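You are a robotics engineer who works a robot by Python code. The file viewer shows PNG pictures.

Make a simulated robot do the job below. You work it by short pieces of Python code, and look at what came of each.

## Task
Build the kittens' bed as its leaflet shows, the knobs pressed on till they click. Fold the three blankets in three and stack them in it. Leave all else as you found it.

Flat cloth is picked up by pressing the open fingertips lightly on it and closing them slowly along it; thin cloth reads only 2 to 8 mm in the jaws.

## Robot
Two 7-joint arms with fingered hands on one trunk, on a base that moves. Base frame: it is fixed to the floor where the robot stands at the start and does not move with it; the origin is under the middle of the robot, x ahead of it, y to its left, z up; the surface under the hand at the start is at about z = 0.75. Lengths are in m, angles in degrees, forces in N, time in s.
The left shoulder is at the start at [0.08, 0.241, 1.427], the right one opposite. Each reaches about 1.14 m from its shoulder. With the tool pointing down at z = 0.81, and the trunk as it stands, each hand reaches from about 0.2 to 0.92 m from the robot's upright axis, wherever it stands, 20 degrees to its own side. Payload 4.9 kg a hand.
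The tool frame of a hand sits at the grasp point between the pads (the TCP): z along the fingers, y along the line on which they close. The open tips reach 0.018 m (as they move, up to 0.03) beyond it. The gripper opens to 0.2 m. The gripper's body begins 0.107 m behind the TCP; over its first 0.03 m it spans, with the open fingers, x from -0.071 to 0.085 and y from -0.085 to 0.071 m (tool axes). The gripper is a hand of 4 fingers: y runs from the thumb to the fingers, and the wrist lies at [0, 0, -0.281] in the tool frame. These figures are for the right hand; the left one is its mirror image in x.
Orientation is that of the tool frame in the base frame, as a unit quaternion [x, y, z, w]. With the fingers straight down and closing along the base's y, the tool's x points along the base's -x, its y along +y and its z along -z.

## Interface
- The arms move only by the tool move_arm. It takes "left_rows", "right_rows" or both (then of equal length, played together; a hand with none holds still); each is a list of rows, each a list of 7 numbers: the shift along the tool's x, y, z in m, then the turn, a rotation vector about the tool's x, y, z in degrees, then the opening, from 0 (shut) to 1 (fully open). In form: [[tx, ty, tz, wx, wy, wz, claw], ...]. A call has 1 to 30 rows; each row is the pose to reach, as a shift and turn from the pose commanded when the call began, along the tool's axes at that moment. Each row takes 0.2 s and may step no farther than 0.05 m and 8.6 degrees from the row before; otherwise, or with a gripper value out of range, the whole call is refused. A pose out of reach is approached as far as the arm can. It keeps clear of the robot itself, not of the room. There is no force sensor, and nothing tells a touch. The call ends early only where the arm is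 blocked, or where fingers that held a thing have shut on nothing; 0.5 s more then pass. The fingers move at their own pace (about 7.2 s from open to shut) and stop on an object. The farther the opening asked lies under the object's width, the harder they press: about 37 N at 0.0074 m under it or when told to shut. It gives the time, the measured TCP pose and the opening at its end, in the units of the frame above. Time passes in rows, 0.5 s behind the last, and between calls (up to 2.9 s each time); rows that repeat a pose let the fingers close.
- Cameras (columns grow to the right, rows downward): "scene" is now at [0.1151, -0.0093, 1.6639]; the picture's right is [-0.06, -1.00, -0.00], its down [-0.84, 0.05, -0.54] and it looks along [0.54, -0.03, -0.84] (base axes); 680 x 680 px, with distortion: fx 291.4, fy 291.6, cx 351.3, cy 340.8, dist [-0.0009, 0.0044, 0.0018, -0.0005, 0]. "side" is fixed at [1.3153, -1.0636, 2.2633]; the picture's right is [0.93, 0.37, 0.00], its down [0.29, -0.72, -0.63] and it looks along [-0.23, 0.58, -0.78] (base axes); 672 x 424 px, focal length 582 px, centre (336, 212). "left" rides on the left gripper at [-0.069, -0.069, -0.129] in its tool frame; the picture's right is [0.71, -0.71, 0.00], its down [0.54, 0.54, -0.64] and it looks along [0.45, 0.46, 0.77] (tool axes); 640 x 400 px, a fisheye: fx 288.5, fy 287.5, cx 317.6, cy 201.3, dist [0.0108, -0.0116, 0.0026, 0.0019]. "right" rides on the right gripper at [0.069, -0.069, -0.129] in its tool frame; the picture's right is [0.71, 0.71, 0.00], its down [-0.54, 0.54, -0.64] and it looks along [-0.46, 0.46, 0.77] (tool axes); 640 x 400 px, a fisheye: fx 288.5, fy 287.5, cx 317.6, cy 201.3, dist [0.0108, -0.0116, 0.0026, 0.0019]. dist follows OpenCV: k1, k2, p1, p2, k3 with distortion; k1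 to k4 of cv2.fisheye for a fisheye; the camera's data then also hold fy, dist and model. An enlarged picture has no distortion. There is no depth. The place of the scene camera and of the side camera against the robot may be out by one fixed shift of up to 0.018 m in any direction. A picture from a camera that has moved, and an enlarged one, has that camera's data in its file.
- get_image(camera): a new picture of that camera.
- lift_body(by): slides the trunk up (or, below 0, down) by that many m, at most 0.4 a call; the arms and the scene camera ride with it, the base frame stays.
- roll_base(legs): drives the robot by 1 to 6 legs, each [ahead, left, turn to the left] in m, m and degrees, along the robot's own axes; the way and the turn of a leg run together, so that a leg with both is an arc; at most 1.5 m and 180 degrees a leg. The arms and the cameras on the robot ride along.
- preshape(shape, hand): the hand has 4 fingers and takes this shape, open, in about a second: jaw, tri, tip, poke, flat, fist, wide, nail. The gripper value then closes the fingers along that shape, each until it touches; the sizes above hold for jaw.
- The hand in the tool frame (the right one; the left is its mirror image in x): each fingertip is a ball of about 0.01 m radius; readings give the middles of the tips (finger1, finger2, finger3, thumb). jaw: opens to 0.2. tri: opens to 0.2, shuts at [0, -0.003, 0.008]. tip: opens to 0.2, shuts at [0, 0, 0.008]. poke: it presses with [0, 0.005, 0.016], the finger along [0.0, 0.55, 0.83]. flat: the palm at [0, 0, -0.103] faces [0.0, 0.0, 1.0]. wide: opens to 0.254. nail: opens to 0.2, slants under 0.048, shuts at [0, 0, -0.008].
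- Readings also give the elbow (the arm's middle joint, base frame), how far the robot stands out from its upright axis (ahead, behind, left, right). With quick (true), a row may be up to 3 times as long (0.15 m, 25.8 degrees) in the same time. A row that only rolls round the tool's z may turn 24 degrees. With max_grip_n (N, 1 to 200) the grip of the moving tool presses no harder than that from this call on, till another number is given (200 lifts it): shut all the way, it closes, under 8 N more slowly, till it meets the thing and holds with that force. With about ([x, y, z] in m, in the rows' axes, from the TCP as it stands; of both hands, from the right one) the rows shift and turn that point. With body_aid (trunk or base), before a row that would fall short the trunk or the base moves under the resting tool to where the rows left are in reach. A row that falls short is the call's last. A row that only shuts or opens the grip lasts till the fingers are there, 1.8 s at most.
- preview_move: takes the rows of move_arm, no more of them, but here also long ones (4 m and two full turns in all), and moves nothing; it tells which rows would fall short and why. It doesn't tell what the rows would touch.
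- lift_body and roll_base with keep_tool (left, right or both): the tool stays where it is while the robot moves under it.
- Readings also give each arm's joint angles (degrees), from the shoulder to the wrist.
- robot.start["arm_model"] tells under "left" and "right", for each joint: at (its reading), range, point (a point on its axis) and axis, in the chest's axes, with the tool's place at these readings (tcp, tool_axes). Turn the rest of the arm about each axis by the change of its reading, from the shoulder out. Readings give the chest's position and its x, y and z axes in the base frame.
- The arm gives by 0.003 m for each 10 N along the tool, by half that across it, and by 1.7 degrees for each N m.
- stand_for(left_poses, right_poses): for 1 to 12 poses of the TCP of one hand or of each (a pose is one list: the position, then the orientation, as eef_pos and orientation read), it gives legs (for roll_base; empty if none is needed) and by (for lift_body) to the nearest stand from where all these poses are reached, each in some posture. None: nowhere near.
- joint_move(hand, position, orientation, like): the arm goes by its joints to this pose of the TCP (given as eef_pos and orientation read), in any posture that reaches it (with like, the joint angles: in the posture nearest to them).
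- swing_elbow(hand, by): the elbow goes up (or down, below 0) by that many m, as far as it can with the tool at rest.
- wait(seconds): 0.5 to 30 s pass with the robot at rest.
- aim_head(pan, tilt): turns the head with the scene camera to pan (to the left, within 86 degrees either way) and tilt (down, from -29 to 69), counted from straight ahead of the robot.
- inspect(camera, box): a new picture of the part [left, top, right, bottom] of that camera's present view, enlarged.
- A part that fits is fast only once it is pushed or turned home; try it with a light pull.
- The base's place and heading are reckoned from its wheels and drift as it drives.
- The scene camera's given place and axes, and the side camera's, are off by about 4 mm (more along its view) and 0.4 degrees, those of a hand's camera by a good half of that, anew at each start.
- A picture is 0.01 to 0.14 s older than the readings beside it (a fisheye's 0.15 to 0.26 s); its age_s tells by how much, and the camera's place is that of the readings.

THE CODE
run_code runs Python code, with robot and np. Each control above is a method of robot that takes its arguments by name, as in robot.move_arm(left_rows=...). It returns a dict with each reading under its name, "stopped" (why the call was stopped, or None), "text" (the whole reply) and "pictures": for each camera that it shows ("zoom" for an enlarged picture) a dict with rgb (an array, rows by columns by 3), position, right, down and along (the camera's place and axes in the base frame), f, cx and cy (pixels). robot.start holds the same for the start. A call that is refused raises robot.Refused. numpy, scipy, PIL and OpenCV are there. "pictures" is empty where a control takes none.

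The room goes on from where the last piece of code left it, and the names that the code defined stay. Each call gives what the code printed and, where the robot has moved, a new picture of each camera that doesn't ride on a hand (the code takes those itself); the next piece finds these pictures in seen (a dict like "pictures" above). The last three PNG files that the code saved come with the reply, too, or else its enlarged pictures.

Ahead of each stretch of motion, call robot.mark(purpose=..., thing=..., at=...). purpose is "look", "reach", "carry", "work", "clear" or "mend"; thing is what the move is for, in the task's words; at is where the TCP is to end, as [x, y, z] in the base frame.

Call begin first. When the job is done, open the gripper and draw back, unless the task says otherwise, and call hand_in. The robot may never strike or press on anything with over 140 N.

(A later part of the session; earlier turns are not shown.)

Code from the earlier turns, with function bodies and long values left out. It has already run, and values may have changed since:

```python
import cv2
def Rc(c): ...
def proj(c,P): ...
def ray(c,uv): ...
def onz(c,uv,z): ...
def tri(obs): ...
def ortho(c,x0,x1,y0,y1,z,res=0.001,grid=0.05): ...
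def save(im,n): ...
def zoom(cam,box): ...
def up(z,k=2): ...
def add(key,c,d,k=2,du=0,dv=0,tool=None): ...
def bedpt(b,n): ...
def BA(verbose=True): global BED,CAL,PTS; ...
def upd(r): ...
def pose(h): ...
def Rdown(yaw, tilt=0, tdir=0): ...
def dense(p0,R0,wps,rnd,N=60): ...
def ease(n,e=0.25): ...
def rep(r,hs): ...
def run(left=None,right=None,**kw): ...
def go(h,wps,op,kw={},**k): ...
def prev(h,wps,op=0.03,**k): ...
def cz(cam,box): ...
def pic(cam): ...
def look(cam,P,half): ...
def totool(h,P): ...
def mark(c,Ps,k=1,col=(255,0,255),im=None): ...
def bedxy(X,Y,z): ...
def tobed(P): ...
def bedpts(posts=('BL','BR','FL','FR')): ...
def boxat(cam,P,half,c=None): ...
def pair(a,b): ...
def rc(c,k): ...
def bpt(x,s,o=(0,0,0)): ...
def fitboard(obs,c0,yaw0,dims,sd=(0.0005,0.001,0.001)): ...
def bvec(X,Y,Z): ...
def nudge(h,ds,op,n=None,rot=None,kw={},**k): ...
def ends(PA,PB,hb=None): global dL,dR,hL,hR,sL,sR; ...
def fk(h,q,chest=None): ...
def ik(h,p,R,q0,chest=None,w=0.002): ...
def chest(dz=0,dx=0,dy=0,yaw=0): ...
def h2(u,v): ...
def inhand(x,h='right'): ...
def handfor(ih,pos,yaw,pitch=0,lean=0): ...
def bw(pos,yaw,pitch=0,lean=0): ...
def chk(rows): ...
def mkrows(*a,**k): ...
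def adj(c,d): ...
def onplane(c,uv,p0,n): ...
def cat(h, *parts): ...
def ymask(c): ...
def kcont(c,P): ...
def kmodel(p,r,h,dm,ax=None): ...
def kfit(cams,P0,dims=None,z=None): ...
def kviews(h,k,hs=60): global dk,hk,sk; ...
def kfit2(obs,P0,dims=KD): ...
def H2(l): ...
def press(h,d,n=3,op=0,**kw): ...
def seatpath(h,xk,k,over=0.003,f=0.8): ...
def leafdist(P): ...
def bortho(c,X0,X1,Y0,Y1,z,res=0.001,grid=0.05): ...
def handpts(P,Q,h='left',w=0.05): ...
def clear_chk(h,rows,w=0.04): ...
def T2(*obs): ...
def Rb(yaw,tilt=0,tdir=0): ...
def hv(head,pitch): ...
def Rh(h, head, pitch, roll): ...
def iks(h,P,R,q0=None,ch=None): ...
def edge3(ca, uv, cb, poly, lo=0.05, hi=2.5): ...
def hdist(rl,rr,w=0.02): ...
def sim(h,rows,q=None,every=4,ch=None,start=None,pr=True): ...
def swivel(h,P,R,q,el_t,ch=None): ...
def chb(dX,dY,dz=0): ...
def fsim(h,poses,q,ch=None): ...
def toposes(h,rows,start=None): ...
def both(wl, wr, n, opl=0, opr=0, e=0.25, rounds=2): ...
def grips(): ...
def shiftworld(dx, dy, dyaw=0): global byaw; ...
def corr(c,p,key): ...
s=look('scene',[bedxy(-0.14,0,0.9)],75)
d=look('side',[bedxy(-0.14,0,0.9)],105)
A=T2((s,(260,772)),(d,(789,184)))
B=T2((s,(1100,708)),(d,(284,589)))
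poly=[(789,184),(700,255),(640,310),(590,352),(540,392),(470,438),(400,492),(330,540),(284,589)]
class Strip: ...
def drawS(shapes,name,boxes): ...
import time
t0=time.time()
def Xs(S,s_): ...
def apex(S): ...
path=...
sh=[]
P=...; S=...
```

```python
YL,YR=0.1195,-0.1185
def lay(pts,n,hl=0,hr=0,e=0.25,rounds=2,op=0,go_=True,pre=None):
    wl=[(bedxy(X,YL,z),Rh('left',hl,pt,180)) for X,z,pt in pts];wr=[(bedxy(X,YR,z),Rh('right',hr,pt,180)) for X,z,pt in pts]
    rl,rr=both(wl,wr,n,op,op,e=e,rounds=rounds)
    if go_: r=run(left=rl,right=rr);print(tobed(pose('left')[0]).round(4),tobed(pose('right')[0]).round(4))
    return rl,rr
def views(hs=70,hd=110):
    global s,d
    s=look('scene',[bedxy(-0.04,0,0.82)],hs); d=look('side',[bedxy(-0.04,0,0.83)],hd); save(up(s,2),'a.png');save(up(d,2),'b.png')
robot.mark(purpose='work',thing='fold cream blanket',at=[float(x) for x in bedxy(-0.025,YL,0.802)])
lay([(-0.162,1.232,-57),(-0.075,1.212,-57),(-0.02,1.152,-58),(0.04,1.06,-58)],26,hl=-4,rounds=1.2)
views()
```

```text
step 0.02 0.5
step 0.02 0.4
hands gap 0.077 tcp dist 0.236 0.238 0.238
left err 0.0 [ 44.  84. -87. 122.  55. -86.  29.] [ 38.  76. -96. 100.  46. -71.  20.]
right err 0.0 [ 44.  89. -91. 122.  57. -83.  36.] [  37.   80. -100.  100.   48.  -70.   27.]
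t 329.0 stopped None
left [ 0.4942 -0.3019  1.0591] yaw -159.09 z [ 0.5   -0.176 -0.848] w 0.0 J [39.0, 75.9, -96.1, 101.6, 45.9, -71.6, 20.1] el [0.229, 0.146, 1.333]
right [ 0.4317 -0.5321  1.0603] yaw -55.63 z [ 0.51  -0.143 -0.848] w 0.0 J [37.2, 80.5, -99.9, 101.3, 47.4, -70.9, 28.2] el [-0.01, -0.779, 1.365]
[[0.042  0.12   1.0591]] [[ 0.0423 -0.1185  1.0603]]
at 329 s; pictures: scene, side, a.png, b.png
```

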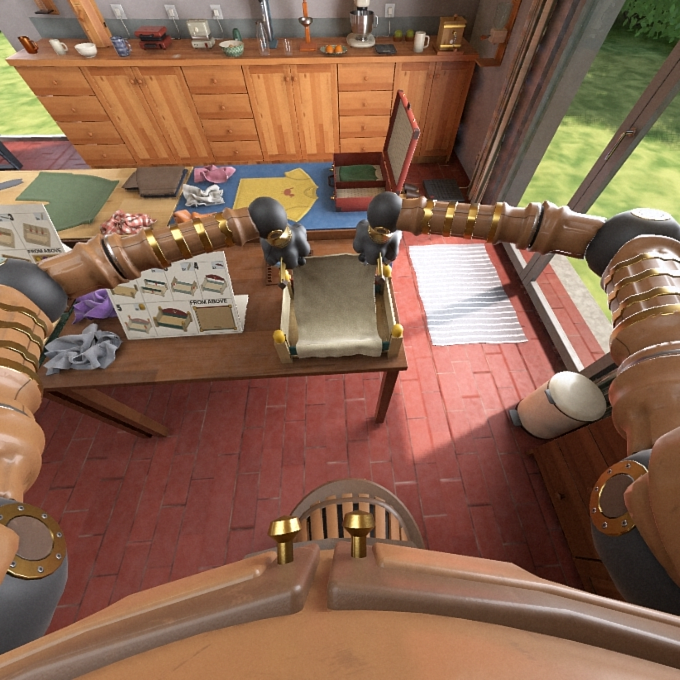

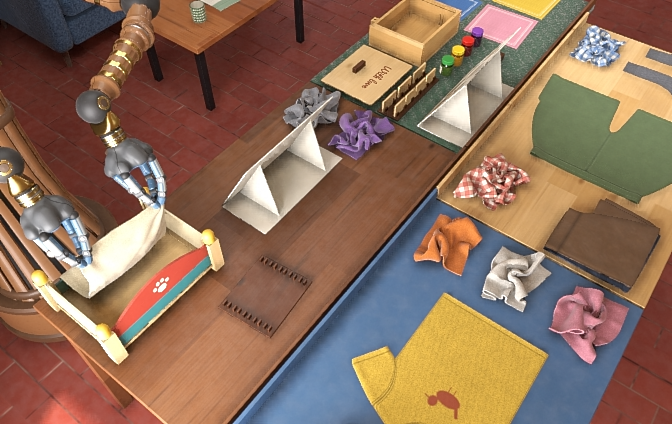

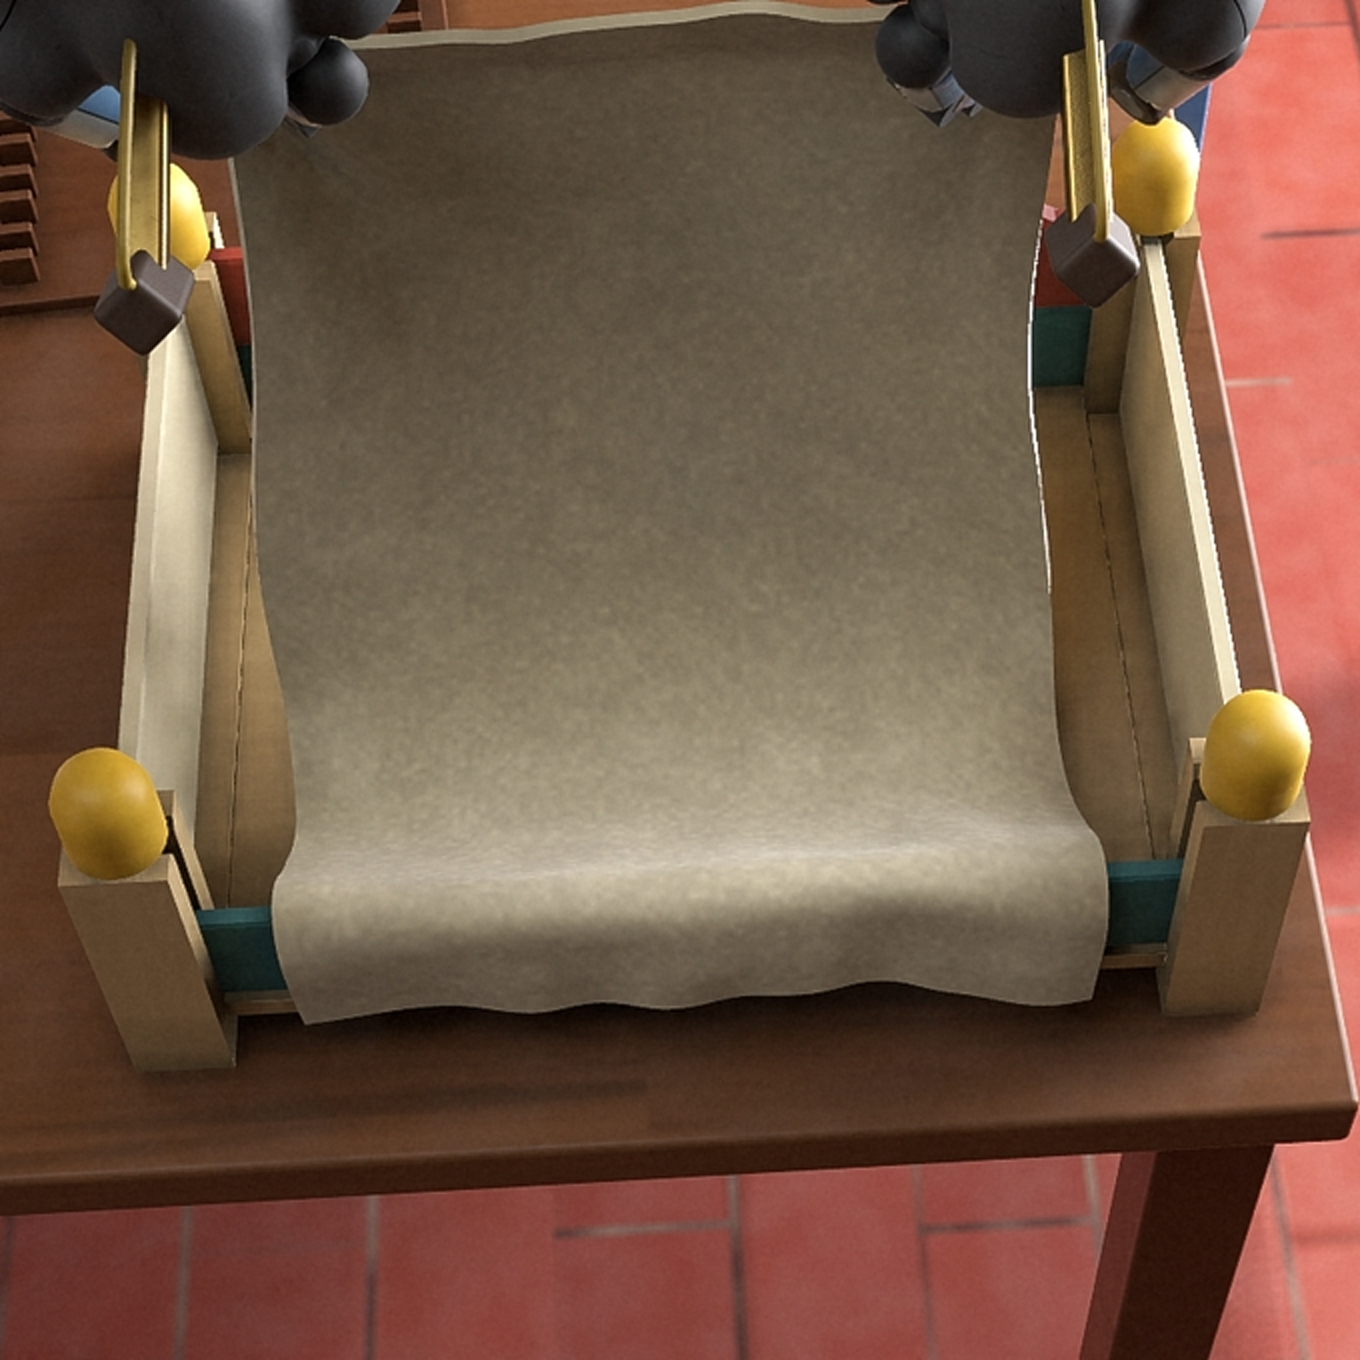

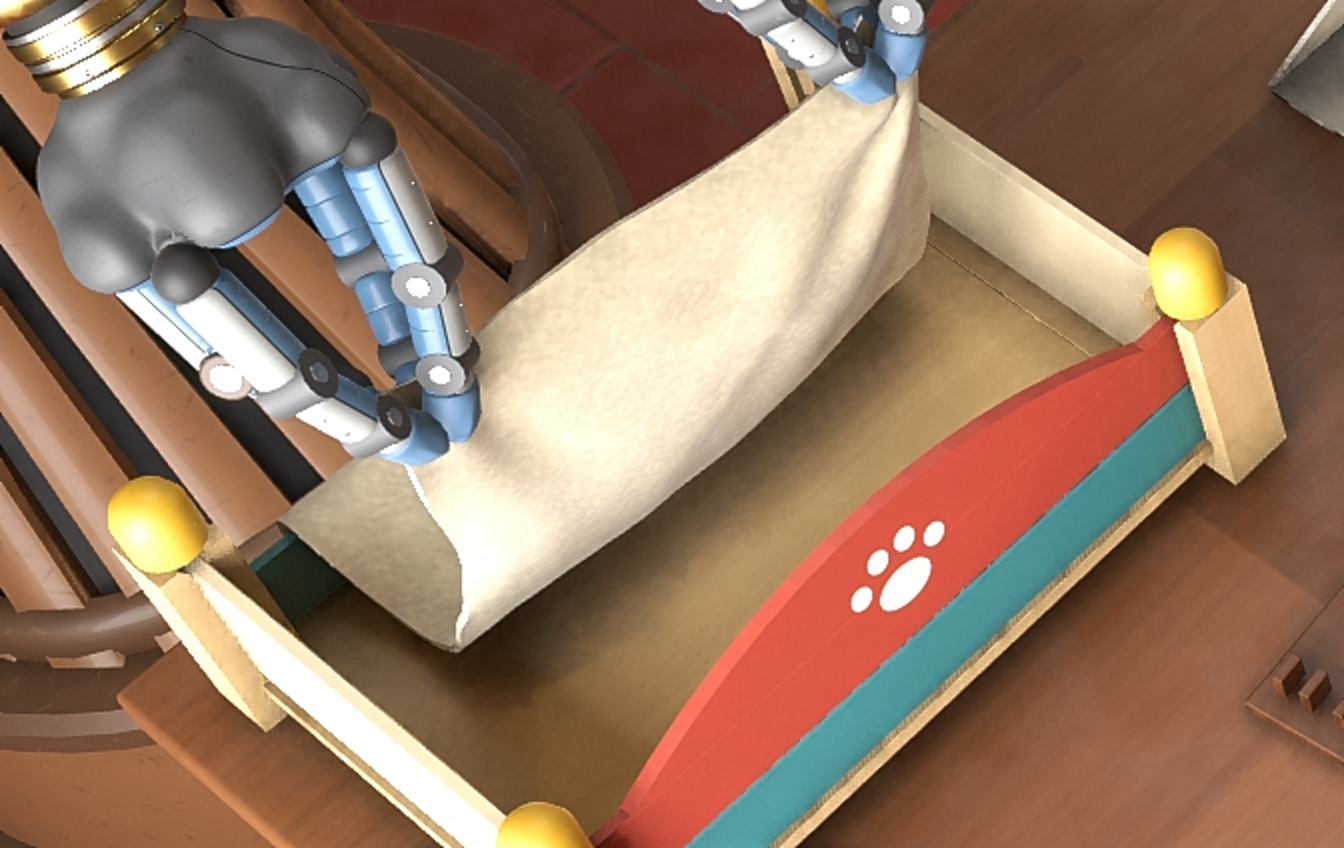

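```python
def onY(c,uv,Y):
    o=np.array(c['position']);v=ray(c,h2(*uv));v=np.array(v[1] if isinstance(v,tuple) else v).ravel();n=bvec(0,1,0);t=((bedxy(0,Y,0)-o)@n)/(v@n);return tobed(o+t*v)[0]
for z in [0.77,0.78,0.79,0.80,0.81]:
    A,B=tobed(onz(s,h2(305,1024),z))[0],tobed(onz(s,h2(1091,999),z))[0];print(z,A.round(3),B.round(3),round(A[1]-B[1],4))
A,B=tobed(onz(s,h2(274,885),0.829))[0],tobed(onz(s,h2(1105,850),0.829))[0];print(A.round(3),B.round(3),A[1]-B[1])
prof=np.array([onY(d,u,-0.144) for u in [(279,521),(320,555),(370,597),(420,633),(455,651),(464,610),(459,555),(435,510),(410,470)]]);print(prof.round(3))
sh=[]
for c_,mu in [(0.02,0.7),(0.025,0.7),(0.03,0.7)]:
    S=Strip(0.44,(-0.162,1.232),-58,c_,mu)
    for P,pt in [((-0.15,1.23),-58),((-0.075,1.212),-58),((-0.02,1.152),-58),((0.042,1.06),-58)]: S.goto(P,pt,0.002)
    sh.append(np.vstack([S.P,S.x]));print(c_,S.over(),S.x[-1].round(3))
drawS(sh+[prof[:,[0,2]]],'a.png',S.boxes)
```

```text
0.77 [-0.15   0.144  0.77 ] [-0.157 -0.142  0.77 ] 0.2861
0.78 [-0.156  0.142  0.78 ] [-0.162 -0.141  0.78 ] 0.2829
0.79 [-0.162  0.14   0.79 ] [-0.168 -0.14   0.79 ] 0.2798
0.8 [-0.167  0.139  0.8  ] [-0.174 -0.138  0.8  ] 0.2766
0.81 [-0.173  0.137  0.81 ] [-0.179 -0.137  0.81 ] 0.2734
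[-0.127  0.146  0.829] [-0.13  -0.145  0.829] 0.291908704952276
[[-0.158 -0.144  0.814]
 [-0.127 -0.144  0.814]
 [-0.09  -0.144  0.812]
 [-0.047 -0.144  0.823]
 [-0.011 -0.144  0.844]
 [ 0.04  -0.144  0.93 ]
 [ 0.079 -0.144  1.012]
 [ 0.083 -0.144  1.051]
 [ 0.083 -0.144  1.079]]
0.02 0.055 [-0.157  0.781]
0.025 0.055 [-0.168  0.787]
0.03 0.055 [-0.177  0.797]
at 329 s; pictures: a.png
```

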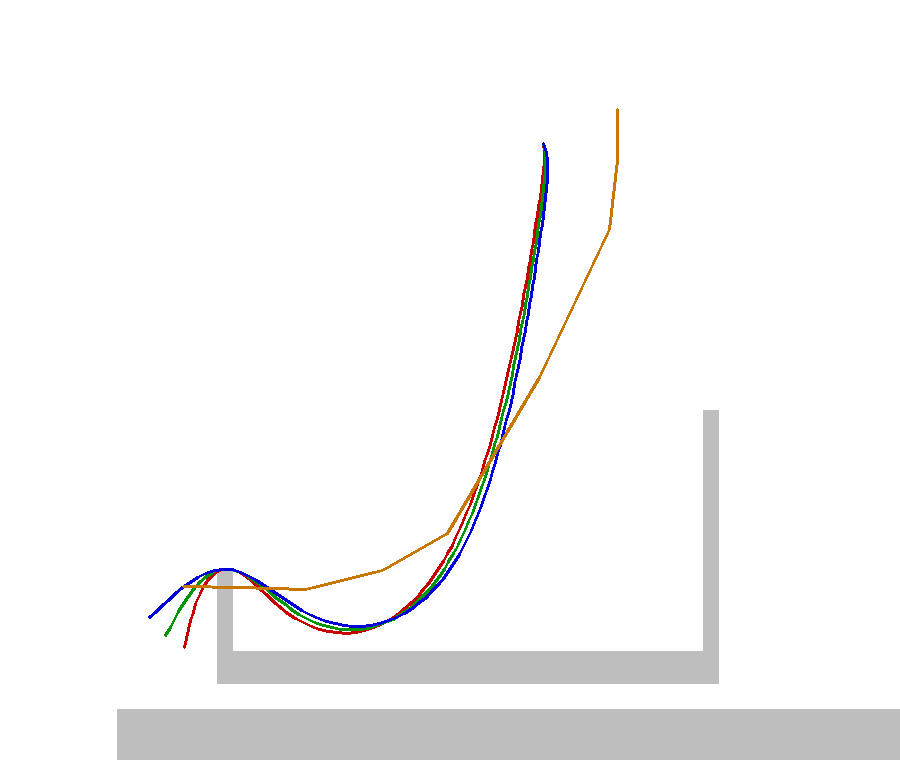

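```python
for c_,mu in [(0.016,0.5),(0.02,0.5),(0.016,0.9),(0.02,0.9),(0.02,1.3)]:
    S=Strip(0.44,(-0.162,1.228),-58,c_,mu)
    for P,pt in [((-0.15,1.226),-58),((-0.075,1.208),-58),((-0.02,1.148),-58),((0.042,1.06),-58)]: S.goto(P,pt,0.002)
    L=[(round(S.over(),3),*S.x[-1].round(3))]
    for X,z in [(0.06,1.08),(0.07,1.09),(0.08,1.10),(0.09,1.11),(0.10,1.12),(0.11,1.13)]:
        S.goto((X,z),-58,0.001);L.append((round(S.over(),3),*S.x[-1].round(3)))
    print(c_,mu,np.array(L).T)
```

```text
0.016 0.5 [[ 0.07   0.07   0.07   0.07   0.07   0.05   0.   ]
 [-0.147 -0.146 -0.146 -0.146 -0.144 -0.149 -0.071]
 [ 0.761  0.761  0.761  0.761  0.761  0.782  0.78 ]]
0.02 0.5 [[ 0.07   0.07   0.07   0.07   0.07   0.05   0.   ]
 [-0.153 -0.151 -0.151 -0.15  -0.148 -0.154 -0.062]
 [ 0.762  0.761  0.762  0.762  0.762  0.784  0.78 ]]
0.016 0.9 [[ 0.055  0.055  0.055  0.055  0.055  0.055  0.04 ]
 [-0.151 -0.15  -0.15  -0.149 -0.148 -0.146 -0.148]
 [ 0.776  0.775  0.775  0.775  0.775  0.776  0.787]]
0.02 0.9 [[ 0.055  0.055  0.055  0.055  0.055  0.055  0.04 ]
 [-0.158 -0.157 -0.156 -0.155 -0.153 -0.151 -0.152]
 [ 0.778  0.777  0.777  0.776  0.775  0.777  0.788]]
0.02 1.3 [[ 0.055  0.055  0.055  0.055  0.055  0.055  0.045]
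 [-0.158 -0.157 -0.156 -0.155 -0.153 -0.151 -0.15 ]
 [ 0.779  0.778  0.777  0.777  0.776  0.778  0.782]]
at 329 s; pictures: none, as the robot has not moved
```

```python
sh=[]
path2=[((0.0,1.15),-58),((-0.04,1.218),-58),((0.0,1.15),-58),((0.05,1.06),-58),((0.115,0.965),-58),((0.10,0.905),-58),((0.04,0.855),-62),((-0.015,0.802),-66)]
for c_,mu in [(0.016,0.5),(0.02,0.5),(0.016,0.9),(0.02,0.9),(0.024,0.7),(0.02,1.3)]:
    S=Strip(0.44,(-0.162,1.228),-58,c_,mu)
    for P,pt in [((-0.15,1.226),-58),((-0.075,1.208),-58),((-0.02,1.148),-58),((0.042,1.06),-58)]: S.goto(P,pt,0.002)
    L=[]
    for P,pt in path2: S.goto(P,pt,0.002);L.append(round(S.over(),3))
    sh.append(np.vstack([S.P,S.x]));print(c_,mu,L,S.x[-1].round(3),apex(S),Xs(S,0.15).round(3))
drawS(sh,'a.png',S.boxes)
```

```text
0.016 0.5 [np.float64(0.07), np.float64(0.035), np.float64(0.035), np.float64(0.03), 0, 0, 0, 0] [-0.09   0.784] (np.float64(0.3), np.float64(0.115)) -0.03
0.02 0.5 [np.float64(0.07), np.float64(0.035), np.float64(0.035), 0, 0, 0, 0, 0] [-0.129  0.817] (np.float64(0.29), np.float64(0.124)) -0.009
0.016 0.9 [np.float64(0.055), np.float64(0.035), np.float64(0.035), np.float64(0.035), np.float64(0.03), np.float64(0.03), np.float64(0.03), np.float64(0.03)] [-0.159  0.81 ] (np.float64(0.3), np.float64(0.114)) -0.032
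0.02 0.9 [np.float64(0.055), np.float64(0.035), np.float64(0.035), np.float64(0.03), np.float64(0.03), np.float64(0.03), np.float64(0.03), np.float64(0.03)] [-0.162  0.822] (np.float64(0.3), np.float64(0.113)) -0.03
0.024 0.7 [np.float64(0.06), np.float64(0.035), np.float64(0.035), 0, 0, 0, 0, 0] [-0.129  0.821] (np.float64(0.29), np.float64(0.121)) -0.011
0.02 1.3 [np.float64(0.055), np.float64(0.04), np.float64(0.035), np.float64(0.035), np.float64(0.035), np.float64(0.035), np.float64(0.035), np.float64(0.035)] [-0.165  0.812] (np.float64(0.3), np.float64(0.111)) -0.034
at 329 s; pictures: a.png
```

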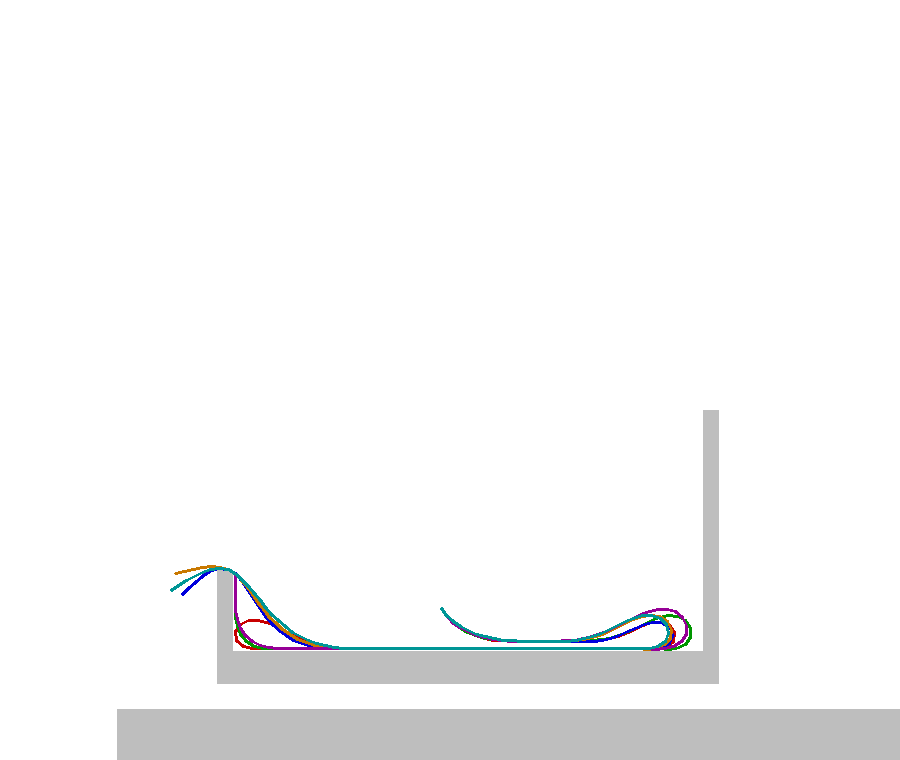

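```python
def zinfo(S):
    x=S.x[::-1];s_=np.arange(S.N)*S.ds;n=S.N
    i=np.argmin(x[:int(n*0.55),0]);j=int(n*0.45)+np.argmax(x[int(n*0.45):,0])
    return 'end %.3f | fold1 s %.3f X %.3f | fold2 s %.3f X %.3f | top %.3f'%(x[0,0],s_[i],x[i,0],s_[j],x[j,0],x[:-8,1].max())
def zsim(path,Lf=0.44,pars=((0.016,0.5),(0.016,1.0),(0.022,0.5),(0.022,1.0)),stack=None,t=0.004,show=None):
    sh=[]
    for k,(c_,mu) in enumerate(pars):
        S=Strip(Lf,path[0][:2],path[0][2],c_,mu,t=t,stack=stack)
        for X,z,pt in path[1:]:
            S.goto((X,z),pt,0.002)
            if show==k: sh.append(np.vstack([S.P,S.x]))
        print(c_,mu,zinfo(S))
        if show is None: sh.append(np.vstack([S.P,S.x]))
    drawS(sh,'a.png',S.boxes)
pz=[(0.075,1.235,-58),(0.06,1.212,-58),(-0.085,1.085,-58),(-0.085,1.05,-58),(0.085,0.935,-58),(0.08,0.90,-58),(0.0,0.85,-62),(-0.055,0.812,-66)]
zsim(pz,show=2)
```

```text
0.016 0.5 end 0.075 | fold1 s 0.160 X -0.083 | fold2 s 0.315 X 0.057 | top 0.798
0.016 1.0 end 0.074 | fold1 s 0.165 X -0.086 | fold2 s 0.315 X 0.056 | top 0.798
0.022 0.5 end 0.075 | fold1 s 0.160 X -0.079 | fold2 s 0.310 X 0.057 | top 0.803
0.022 1.0 end 0.075 | fold1 s 0.160 X -0.080 | fold2 s 0.310 X 0.057 | top 0.804
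at 329 s; pictures: a.png
```

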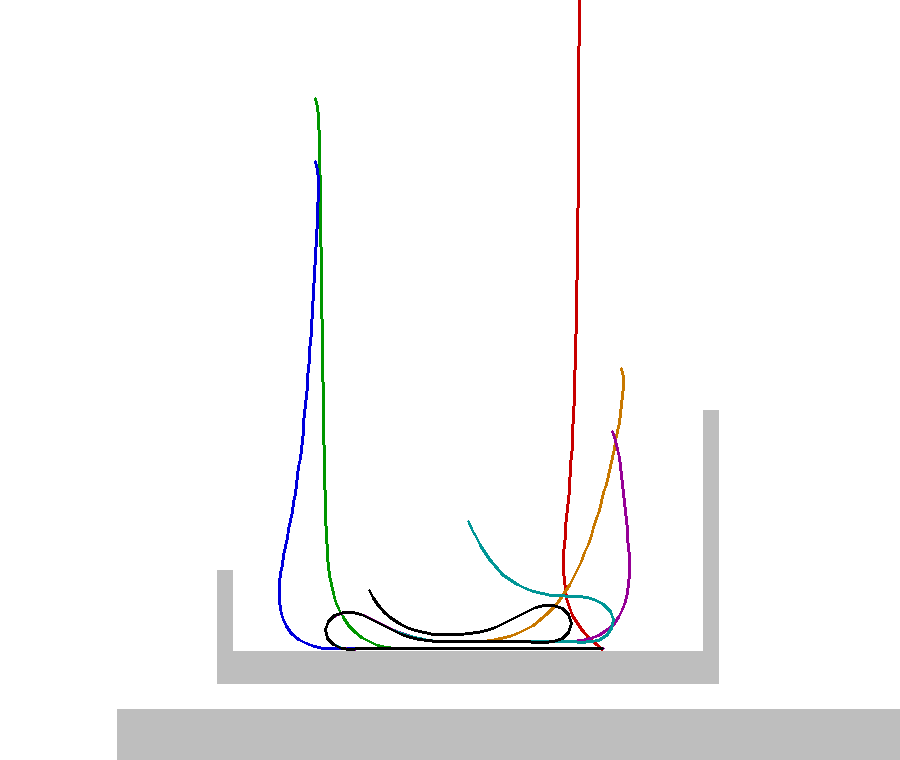

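```python
pz=[(0.075,1.232,-58),(0.058,1.21,-58),(-0.072,1.095,-58),(-0.065,1.062,-58),(0.095,0.952,-58),(0.092,0.915,-58),(0.01,0.862,-62),(-0.045,0.815,-66)]
zsim(pz)
S=Strip(0.44,(-0.162,1.228),-58,0.018,0.7);sh=[]
for P,pt in [((-0.15,1.226),-58),((-0.075,1.208),-58),((-0.02,1.148),-58),((0.042,1.06),-58)]: S.goto(P,pt,0.002)
for P in [(0.03,1.15),(0.04,1.185),(0.055,1.20),(0.07,1.215),(0.075,1.232)]: S.goto(P,-58,0.001);sh.append(np.vstack([S.P,S.x]));print(P,S.x[-1].round(3))
drawS(sh,'b.png',S.boxes)
```

```text
0.016 0.5 end 0.077 | fold1 s 0.150 X -0.069 | fold2 s 0.305 X 0.075 | top 0.798
0.016 1.0 end 0.077 | fold1 s 0.150 X -0.070 | fold2 s 0.305 X 0.075 | top 0.798
0.022 0.5 end 0.078 | fold1 s 0.145 X -0.063 | fold2 s 0.300 X 0.076 | top 0.803
0.022 1.0 end 0.078 | fold1 s 0.150 X -0.064 | fold2 s 0.300 X 0.076 | top 0.804
(0.03, 1.15) [-0.149  0.772]
(0.04, 1.185) [-0.151  0.799]
(0.055, 1.2) [-0.01  0.78]
(0.07, 1.215) [0.034 0.78 ]
(0.075, 1.232) [0.075 0.792]
at 329 s; pictures: a.png, b.png
```

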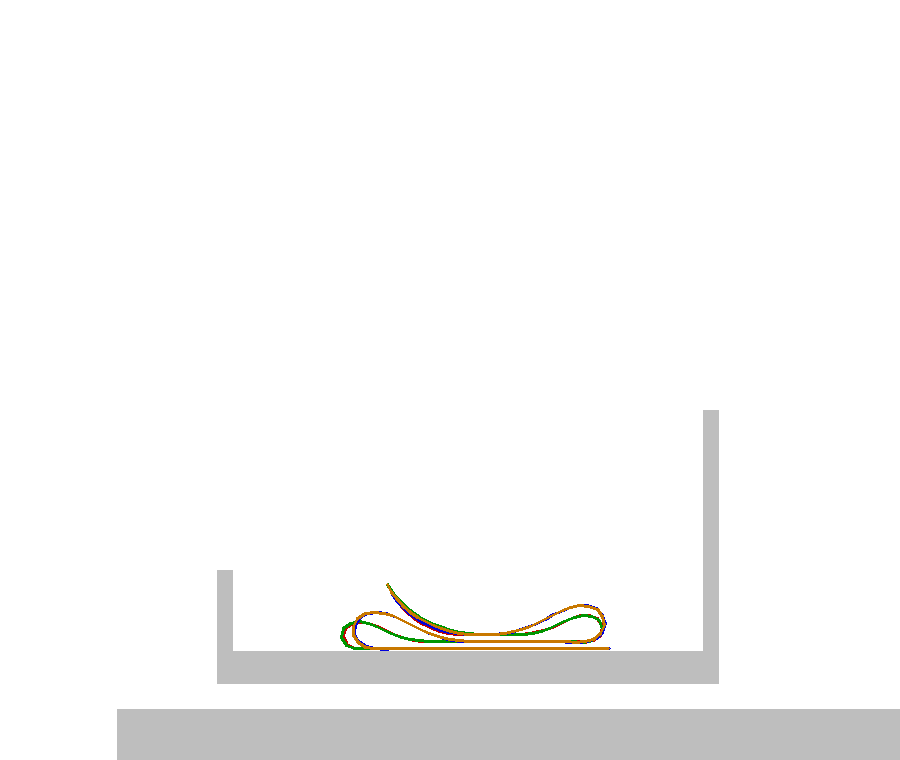

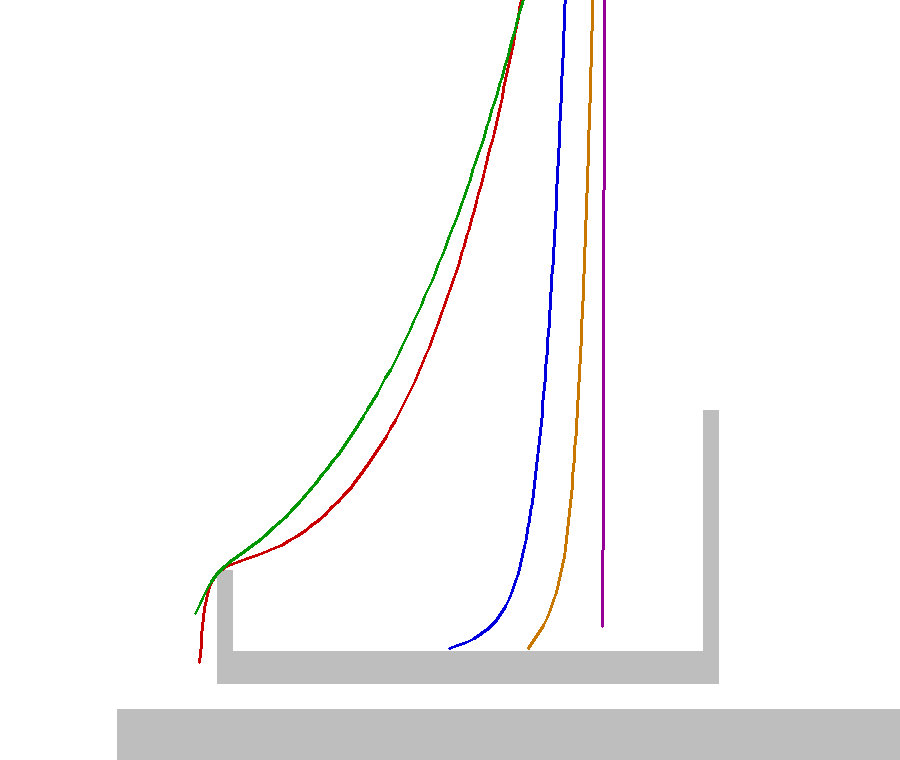

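```python
robot.mark(purpose='mend',thing='fold cream blanket',at=[float(x) for x in bedxy(0.08,YL,1.234)])
lay([(0.03,1.15,-58),(0.045,1.19,-58),(0.07,1.212,-58),(0.08,1.234,-58)],18,hl=-4,rounds=0.8,e=0.45);
```

```text
step 0.019 0.0
step 0.019 0.0
hands gap 0.077 tcp dist 0.238 0.239 0.238
left err 0.0 [ 38.  83. -89. 104.  55. -78.  19.] [ 35.  87. -84.  97.  61. -79.  13.]
right err 0.0 [ 38.  88. -92. 104.  57. -76.  26.] [ 35.  92. -88.  97.  63. -77.  20.]
t 333.5 stopped None
left [ 0.5307 -0.312   1.2341] yaw -158.76 z [ 0.502 -0.174 -0.847] w 0.0 J [36.0, 87.4, -83.7, 97.9, 60.8, -79.3, 14.0] el [0.249, 0.129, 1.43]
right [ 0.4678 -0.542   1.234 ] yaw -55.46 z [ 0.511 -0.141 -0.848] w 0.0 J [35.4, 91.9, -87.9, 97.8, 62.9, -77.3, 20.3] el [0.005, -0.775, 1.462]
[[0.0799 0.1199 1.2341]] [[ 0.0797 -0.1186  1.234 ]]
at 334 s; pictures: scene, side
```

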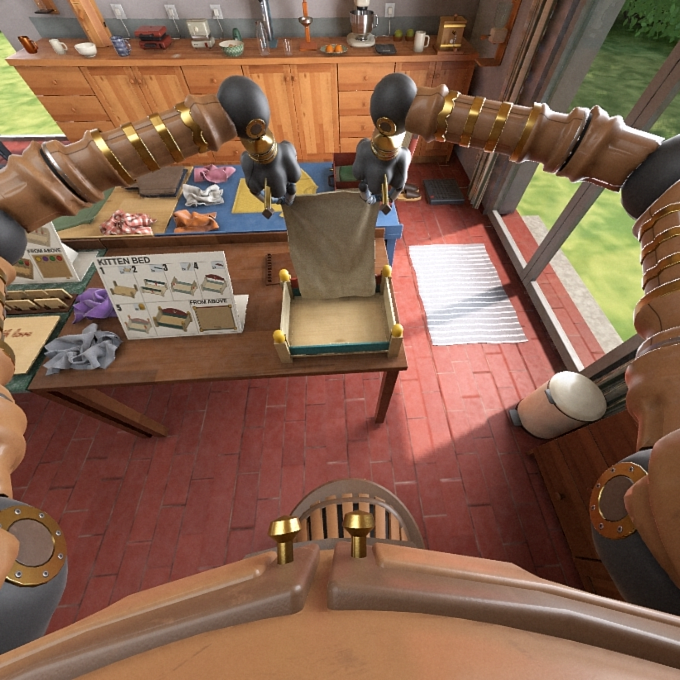

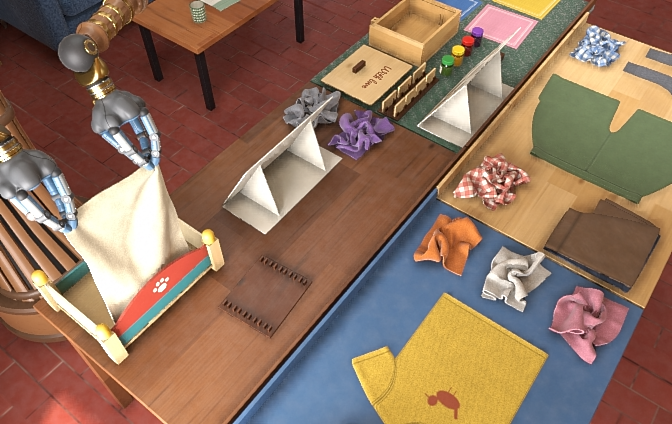

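```python
views()
```

```text
at 336 s; pictures: a.png, b.png
```

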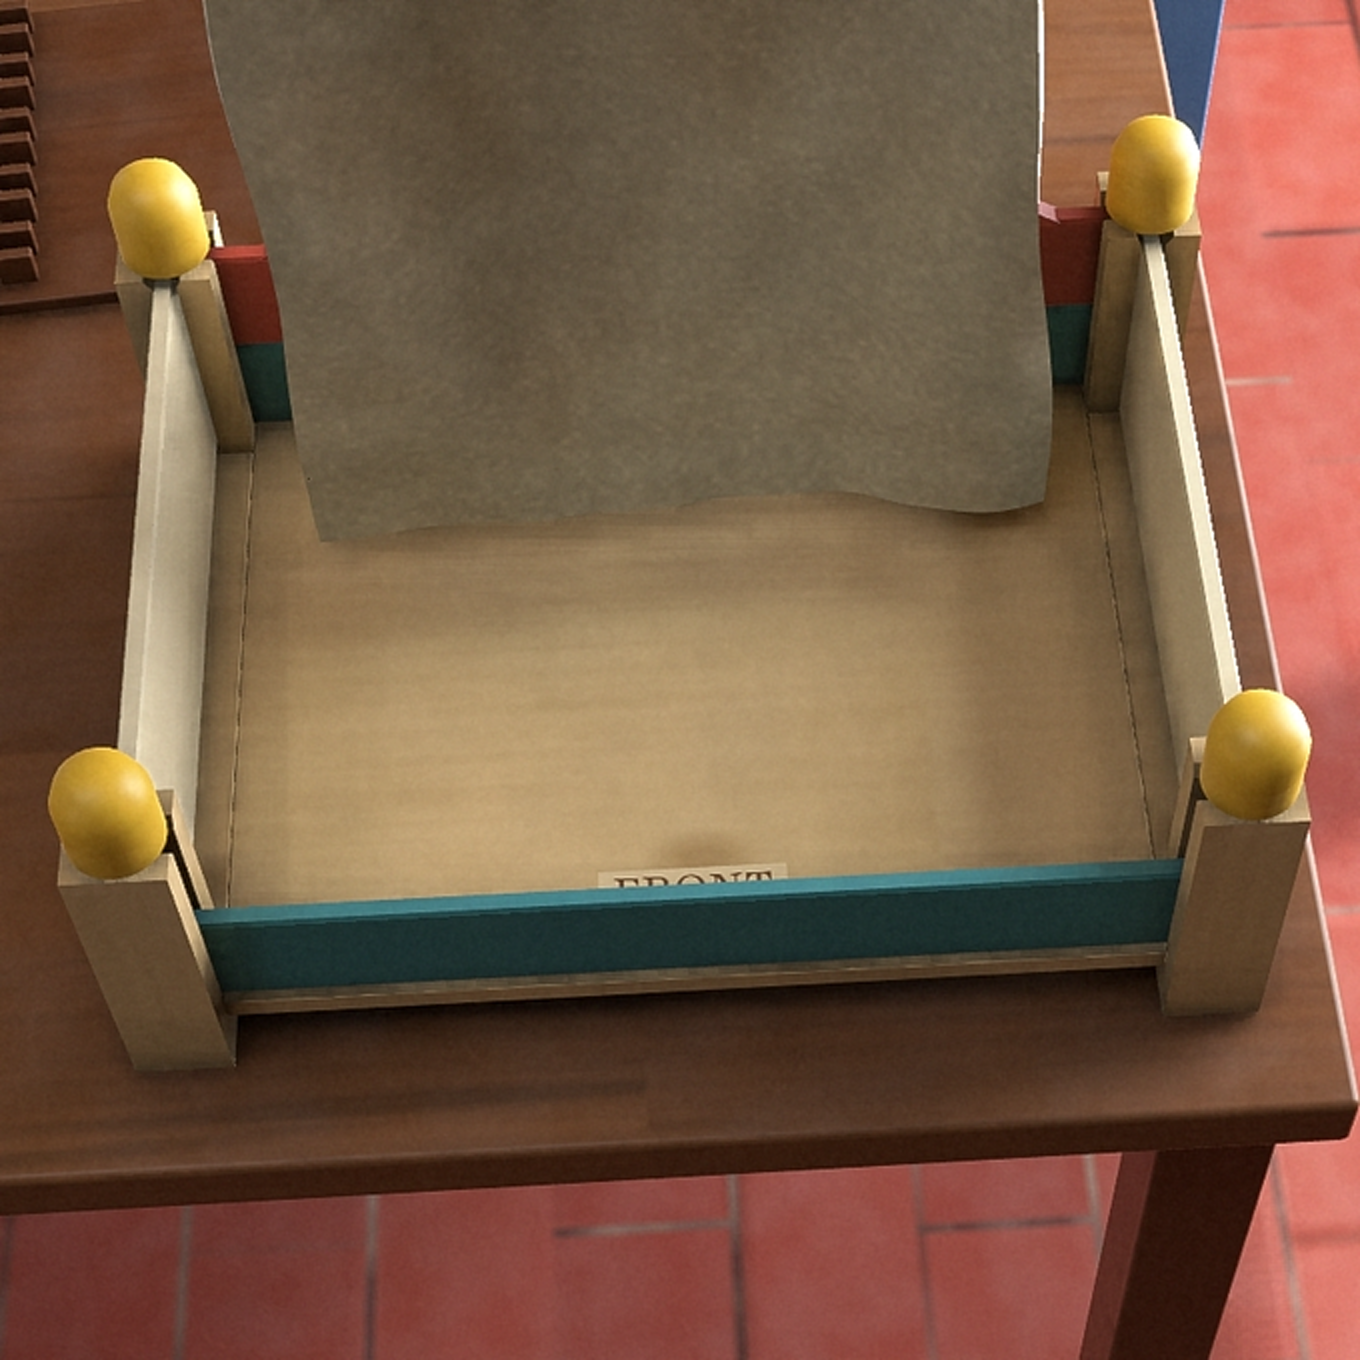

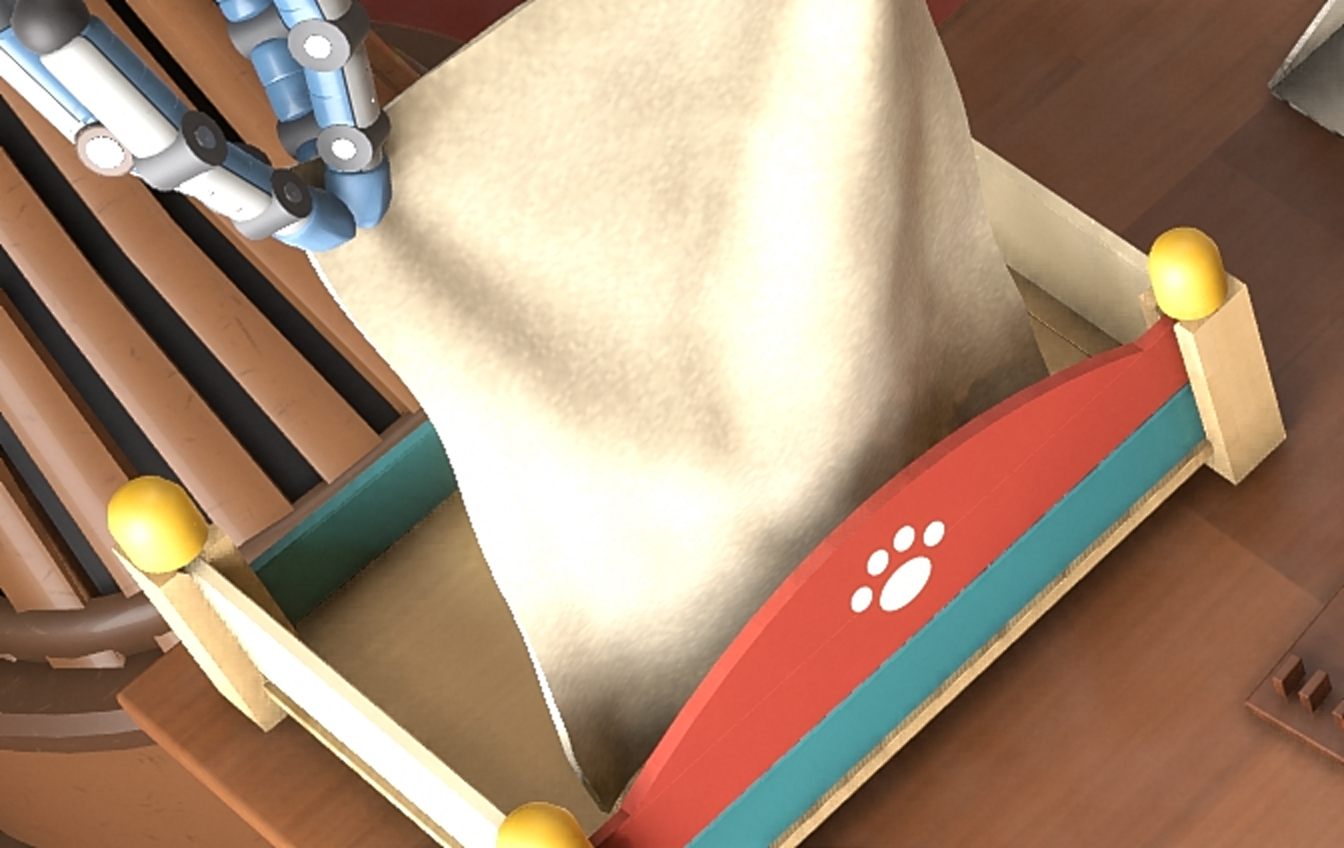

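```python
print([tobed(onz(s,h2(*u),0.794))[0,:2].round(3) for u in [(321,541),(500,523),(680,505),(840,492),(990,512),(1043,502)]])
robot.mark(purpose='work',thing='fold cream blanket',at=[float(x) for x in bedxy(-0.045,YL,0.815)])
lay([(0.072,1.214,-58),(0.04,1.197,-58),(-0.07,1.097,-58)],14,hl=-3,rounds=0.6,e=0.35);views()
```

```text
[array([0.054, 0.141]), array([0.059, 0.071]), array([ 0.064, -0.001]), array([ 0.067, -0.065]), array([ 0.053, -0.124]), array([ 0.057, -0.145])]
step 0.022 0.4
step 0.022 0.1
hands gap 0.076 tcp dist 0.238 0.238 0.238
left err 0.0 [ 41.  82. -91. 113.  52. -81.  25.] [ 44.  78. -97. 121.  45. -82.  31.]
right err 0.0 [ 41.  86. -95. 113.  54. -78.  31.] [  44.   83. -100.  121.   46.  -79.   38.]
t 339.0 stopped None
left [ 0.386  -0.2723  1.0975] yaw -158.26 z [ 0.504 -0.17  -0.847] w 0.0 J [45.2, 77.2, -96.9, 121.4, 44.3, -82.0, 30.6] el [0.214, 0.191, 1.342]
right [ 0.3231 -0.502   1.0973] yaw -55.82 z [ 0.508 -0.133 -0.851] w 0.0 J [43.6, 82.5, -100.0, 121.1, 46.6, -79.7, 38.0] el [-0.046, -0.813, 1.38]
[[-0.0702  0.1201  1.0975]] [[-0.0704 -0.1181  1.0973]]
at 340 s; pictures: scene, side, a.png, b.png
```

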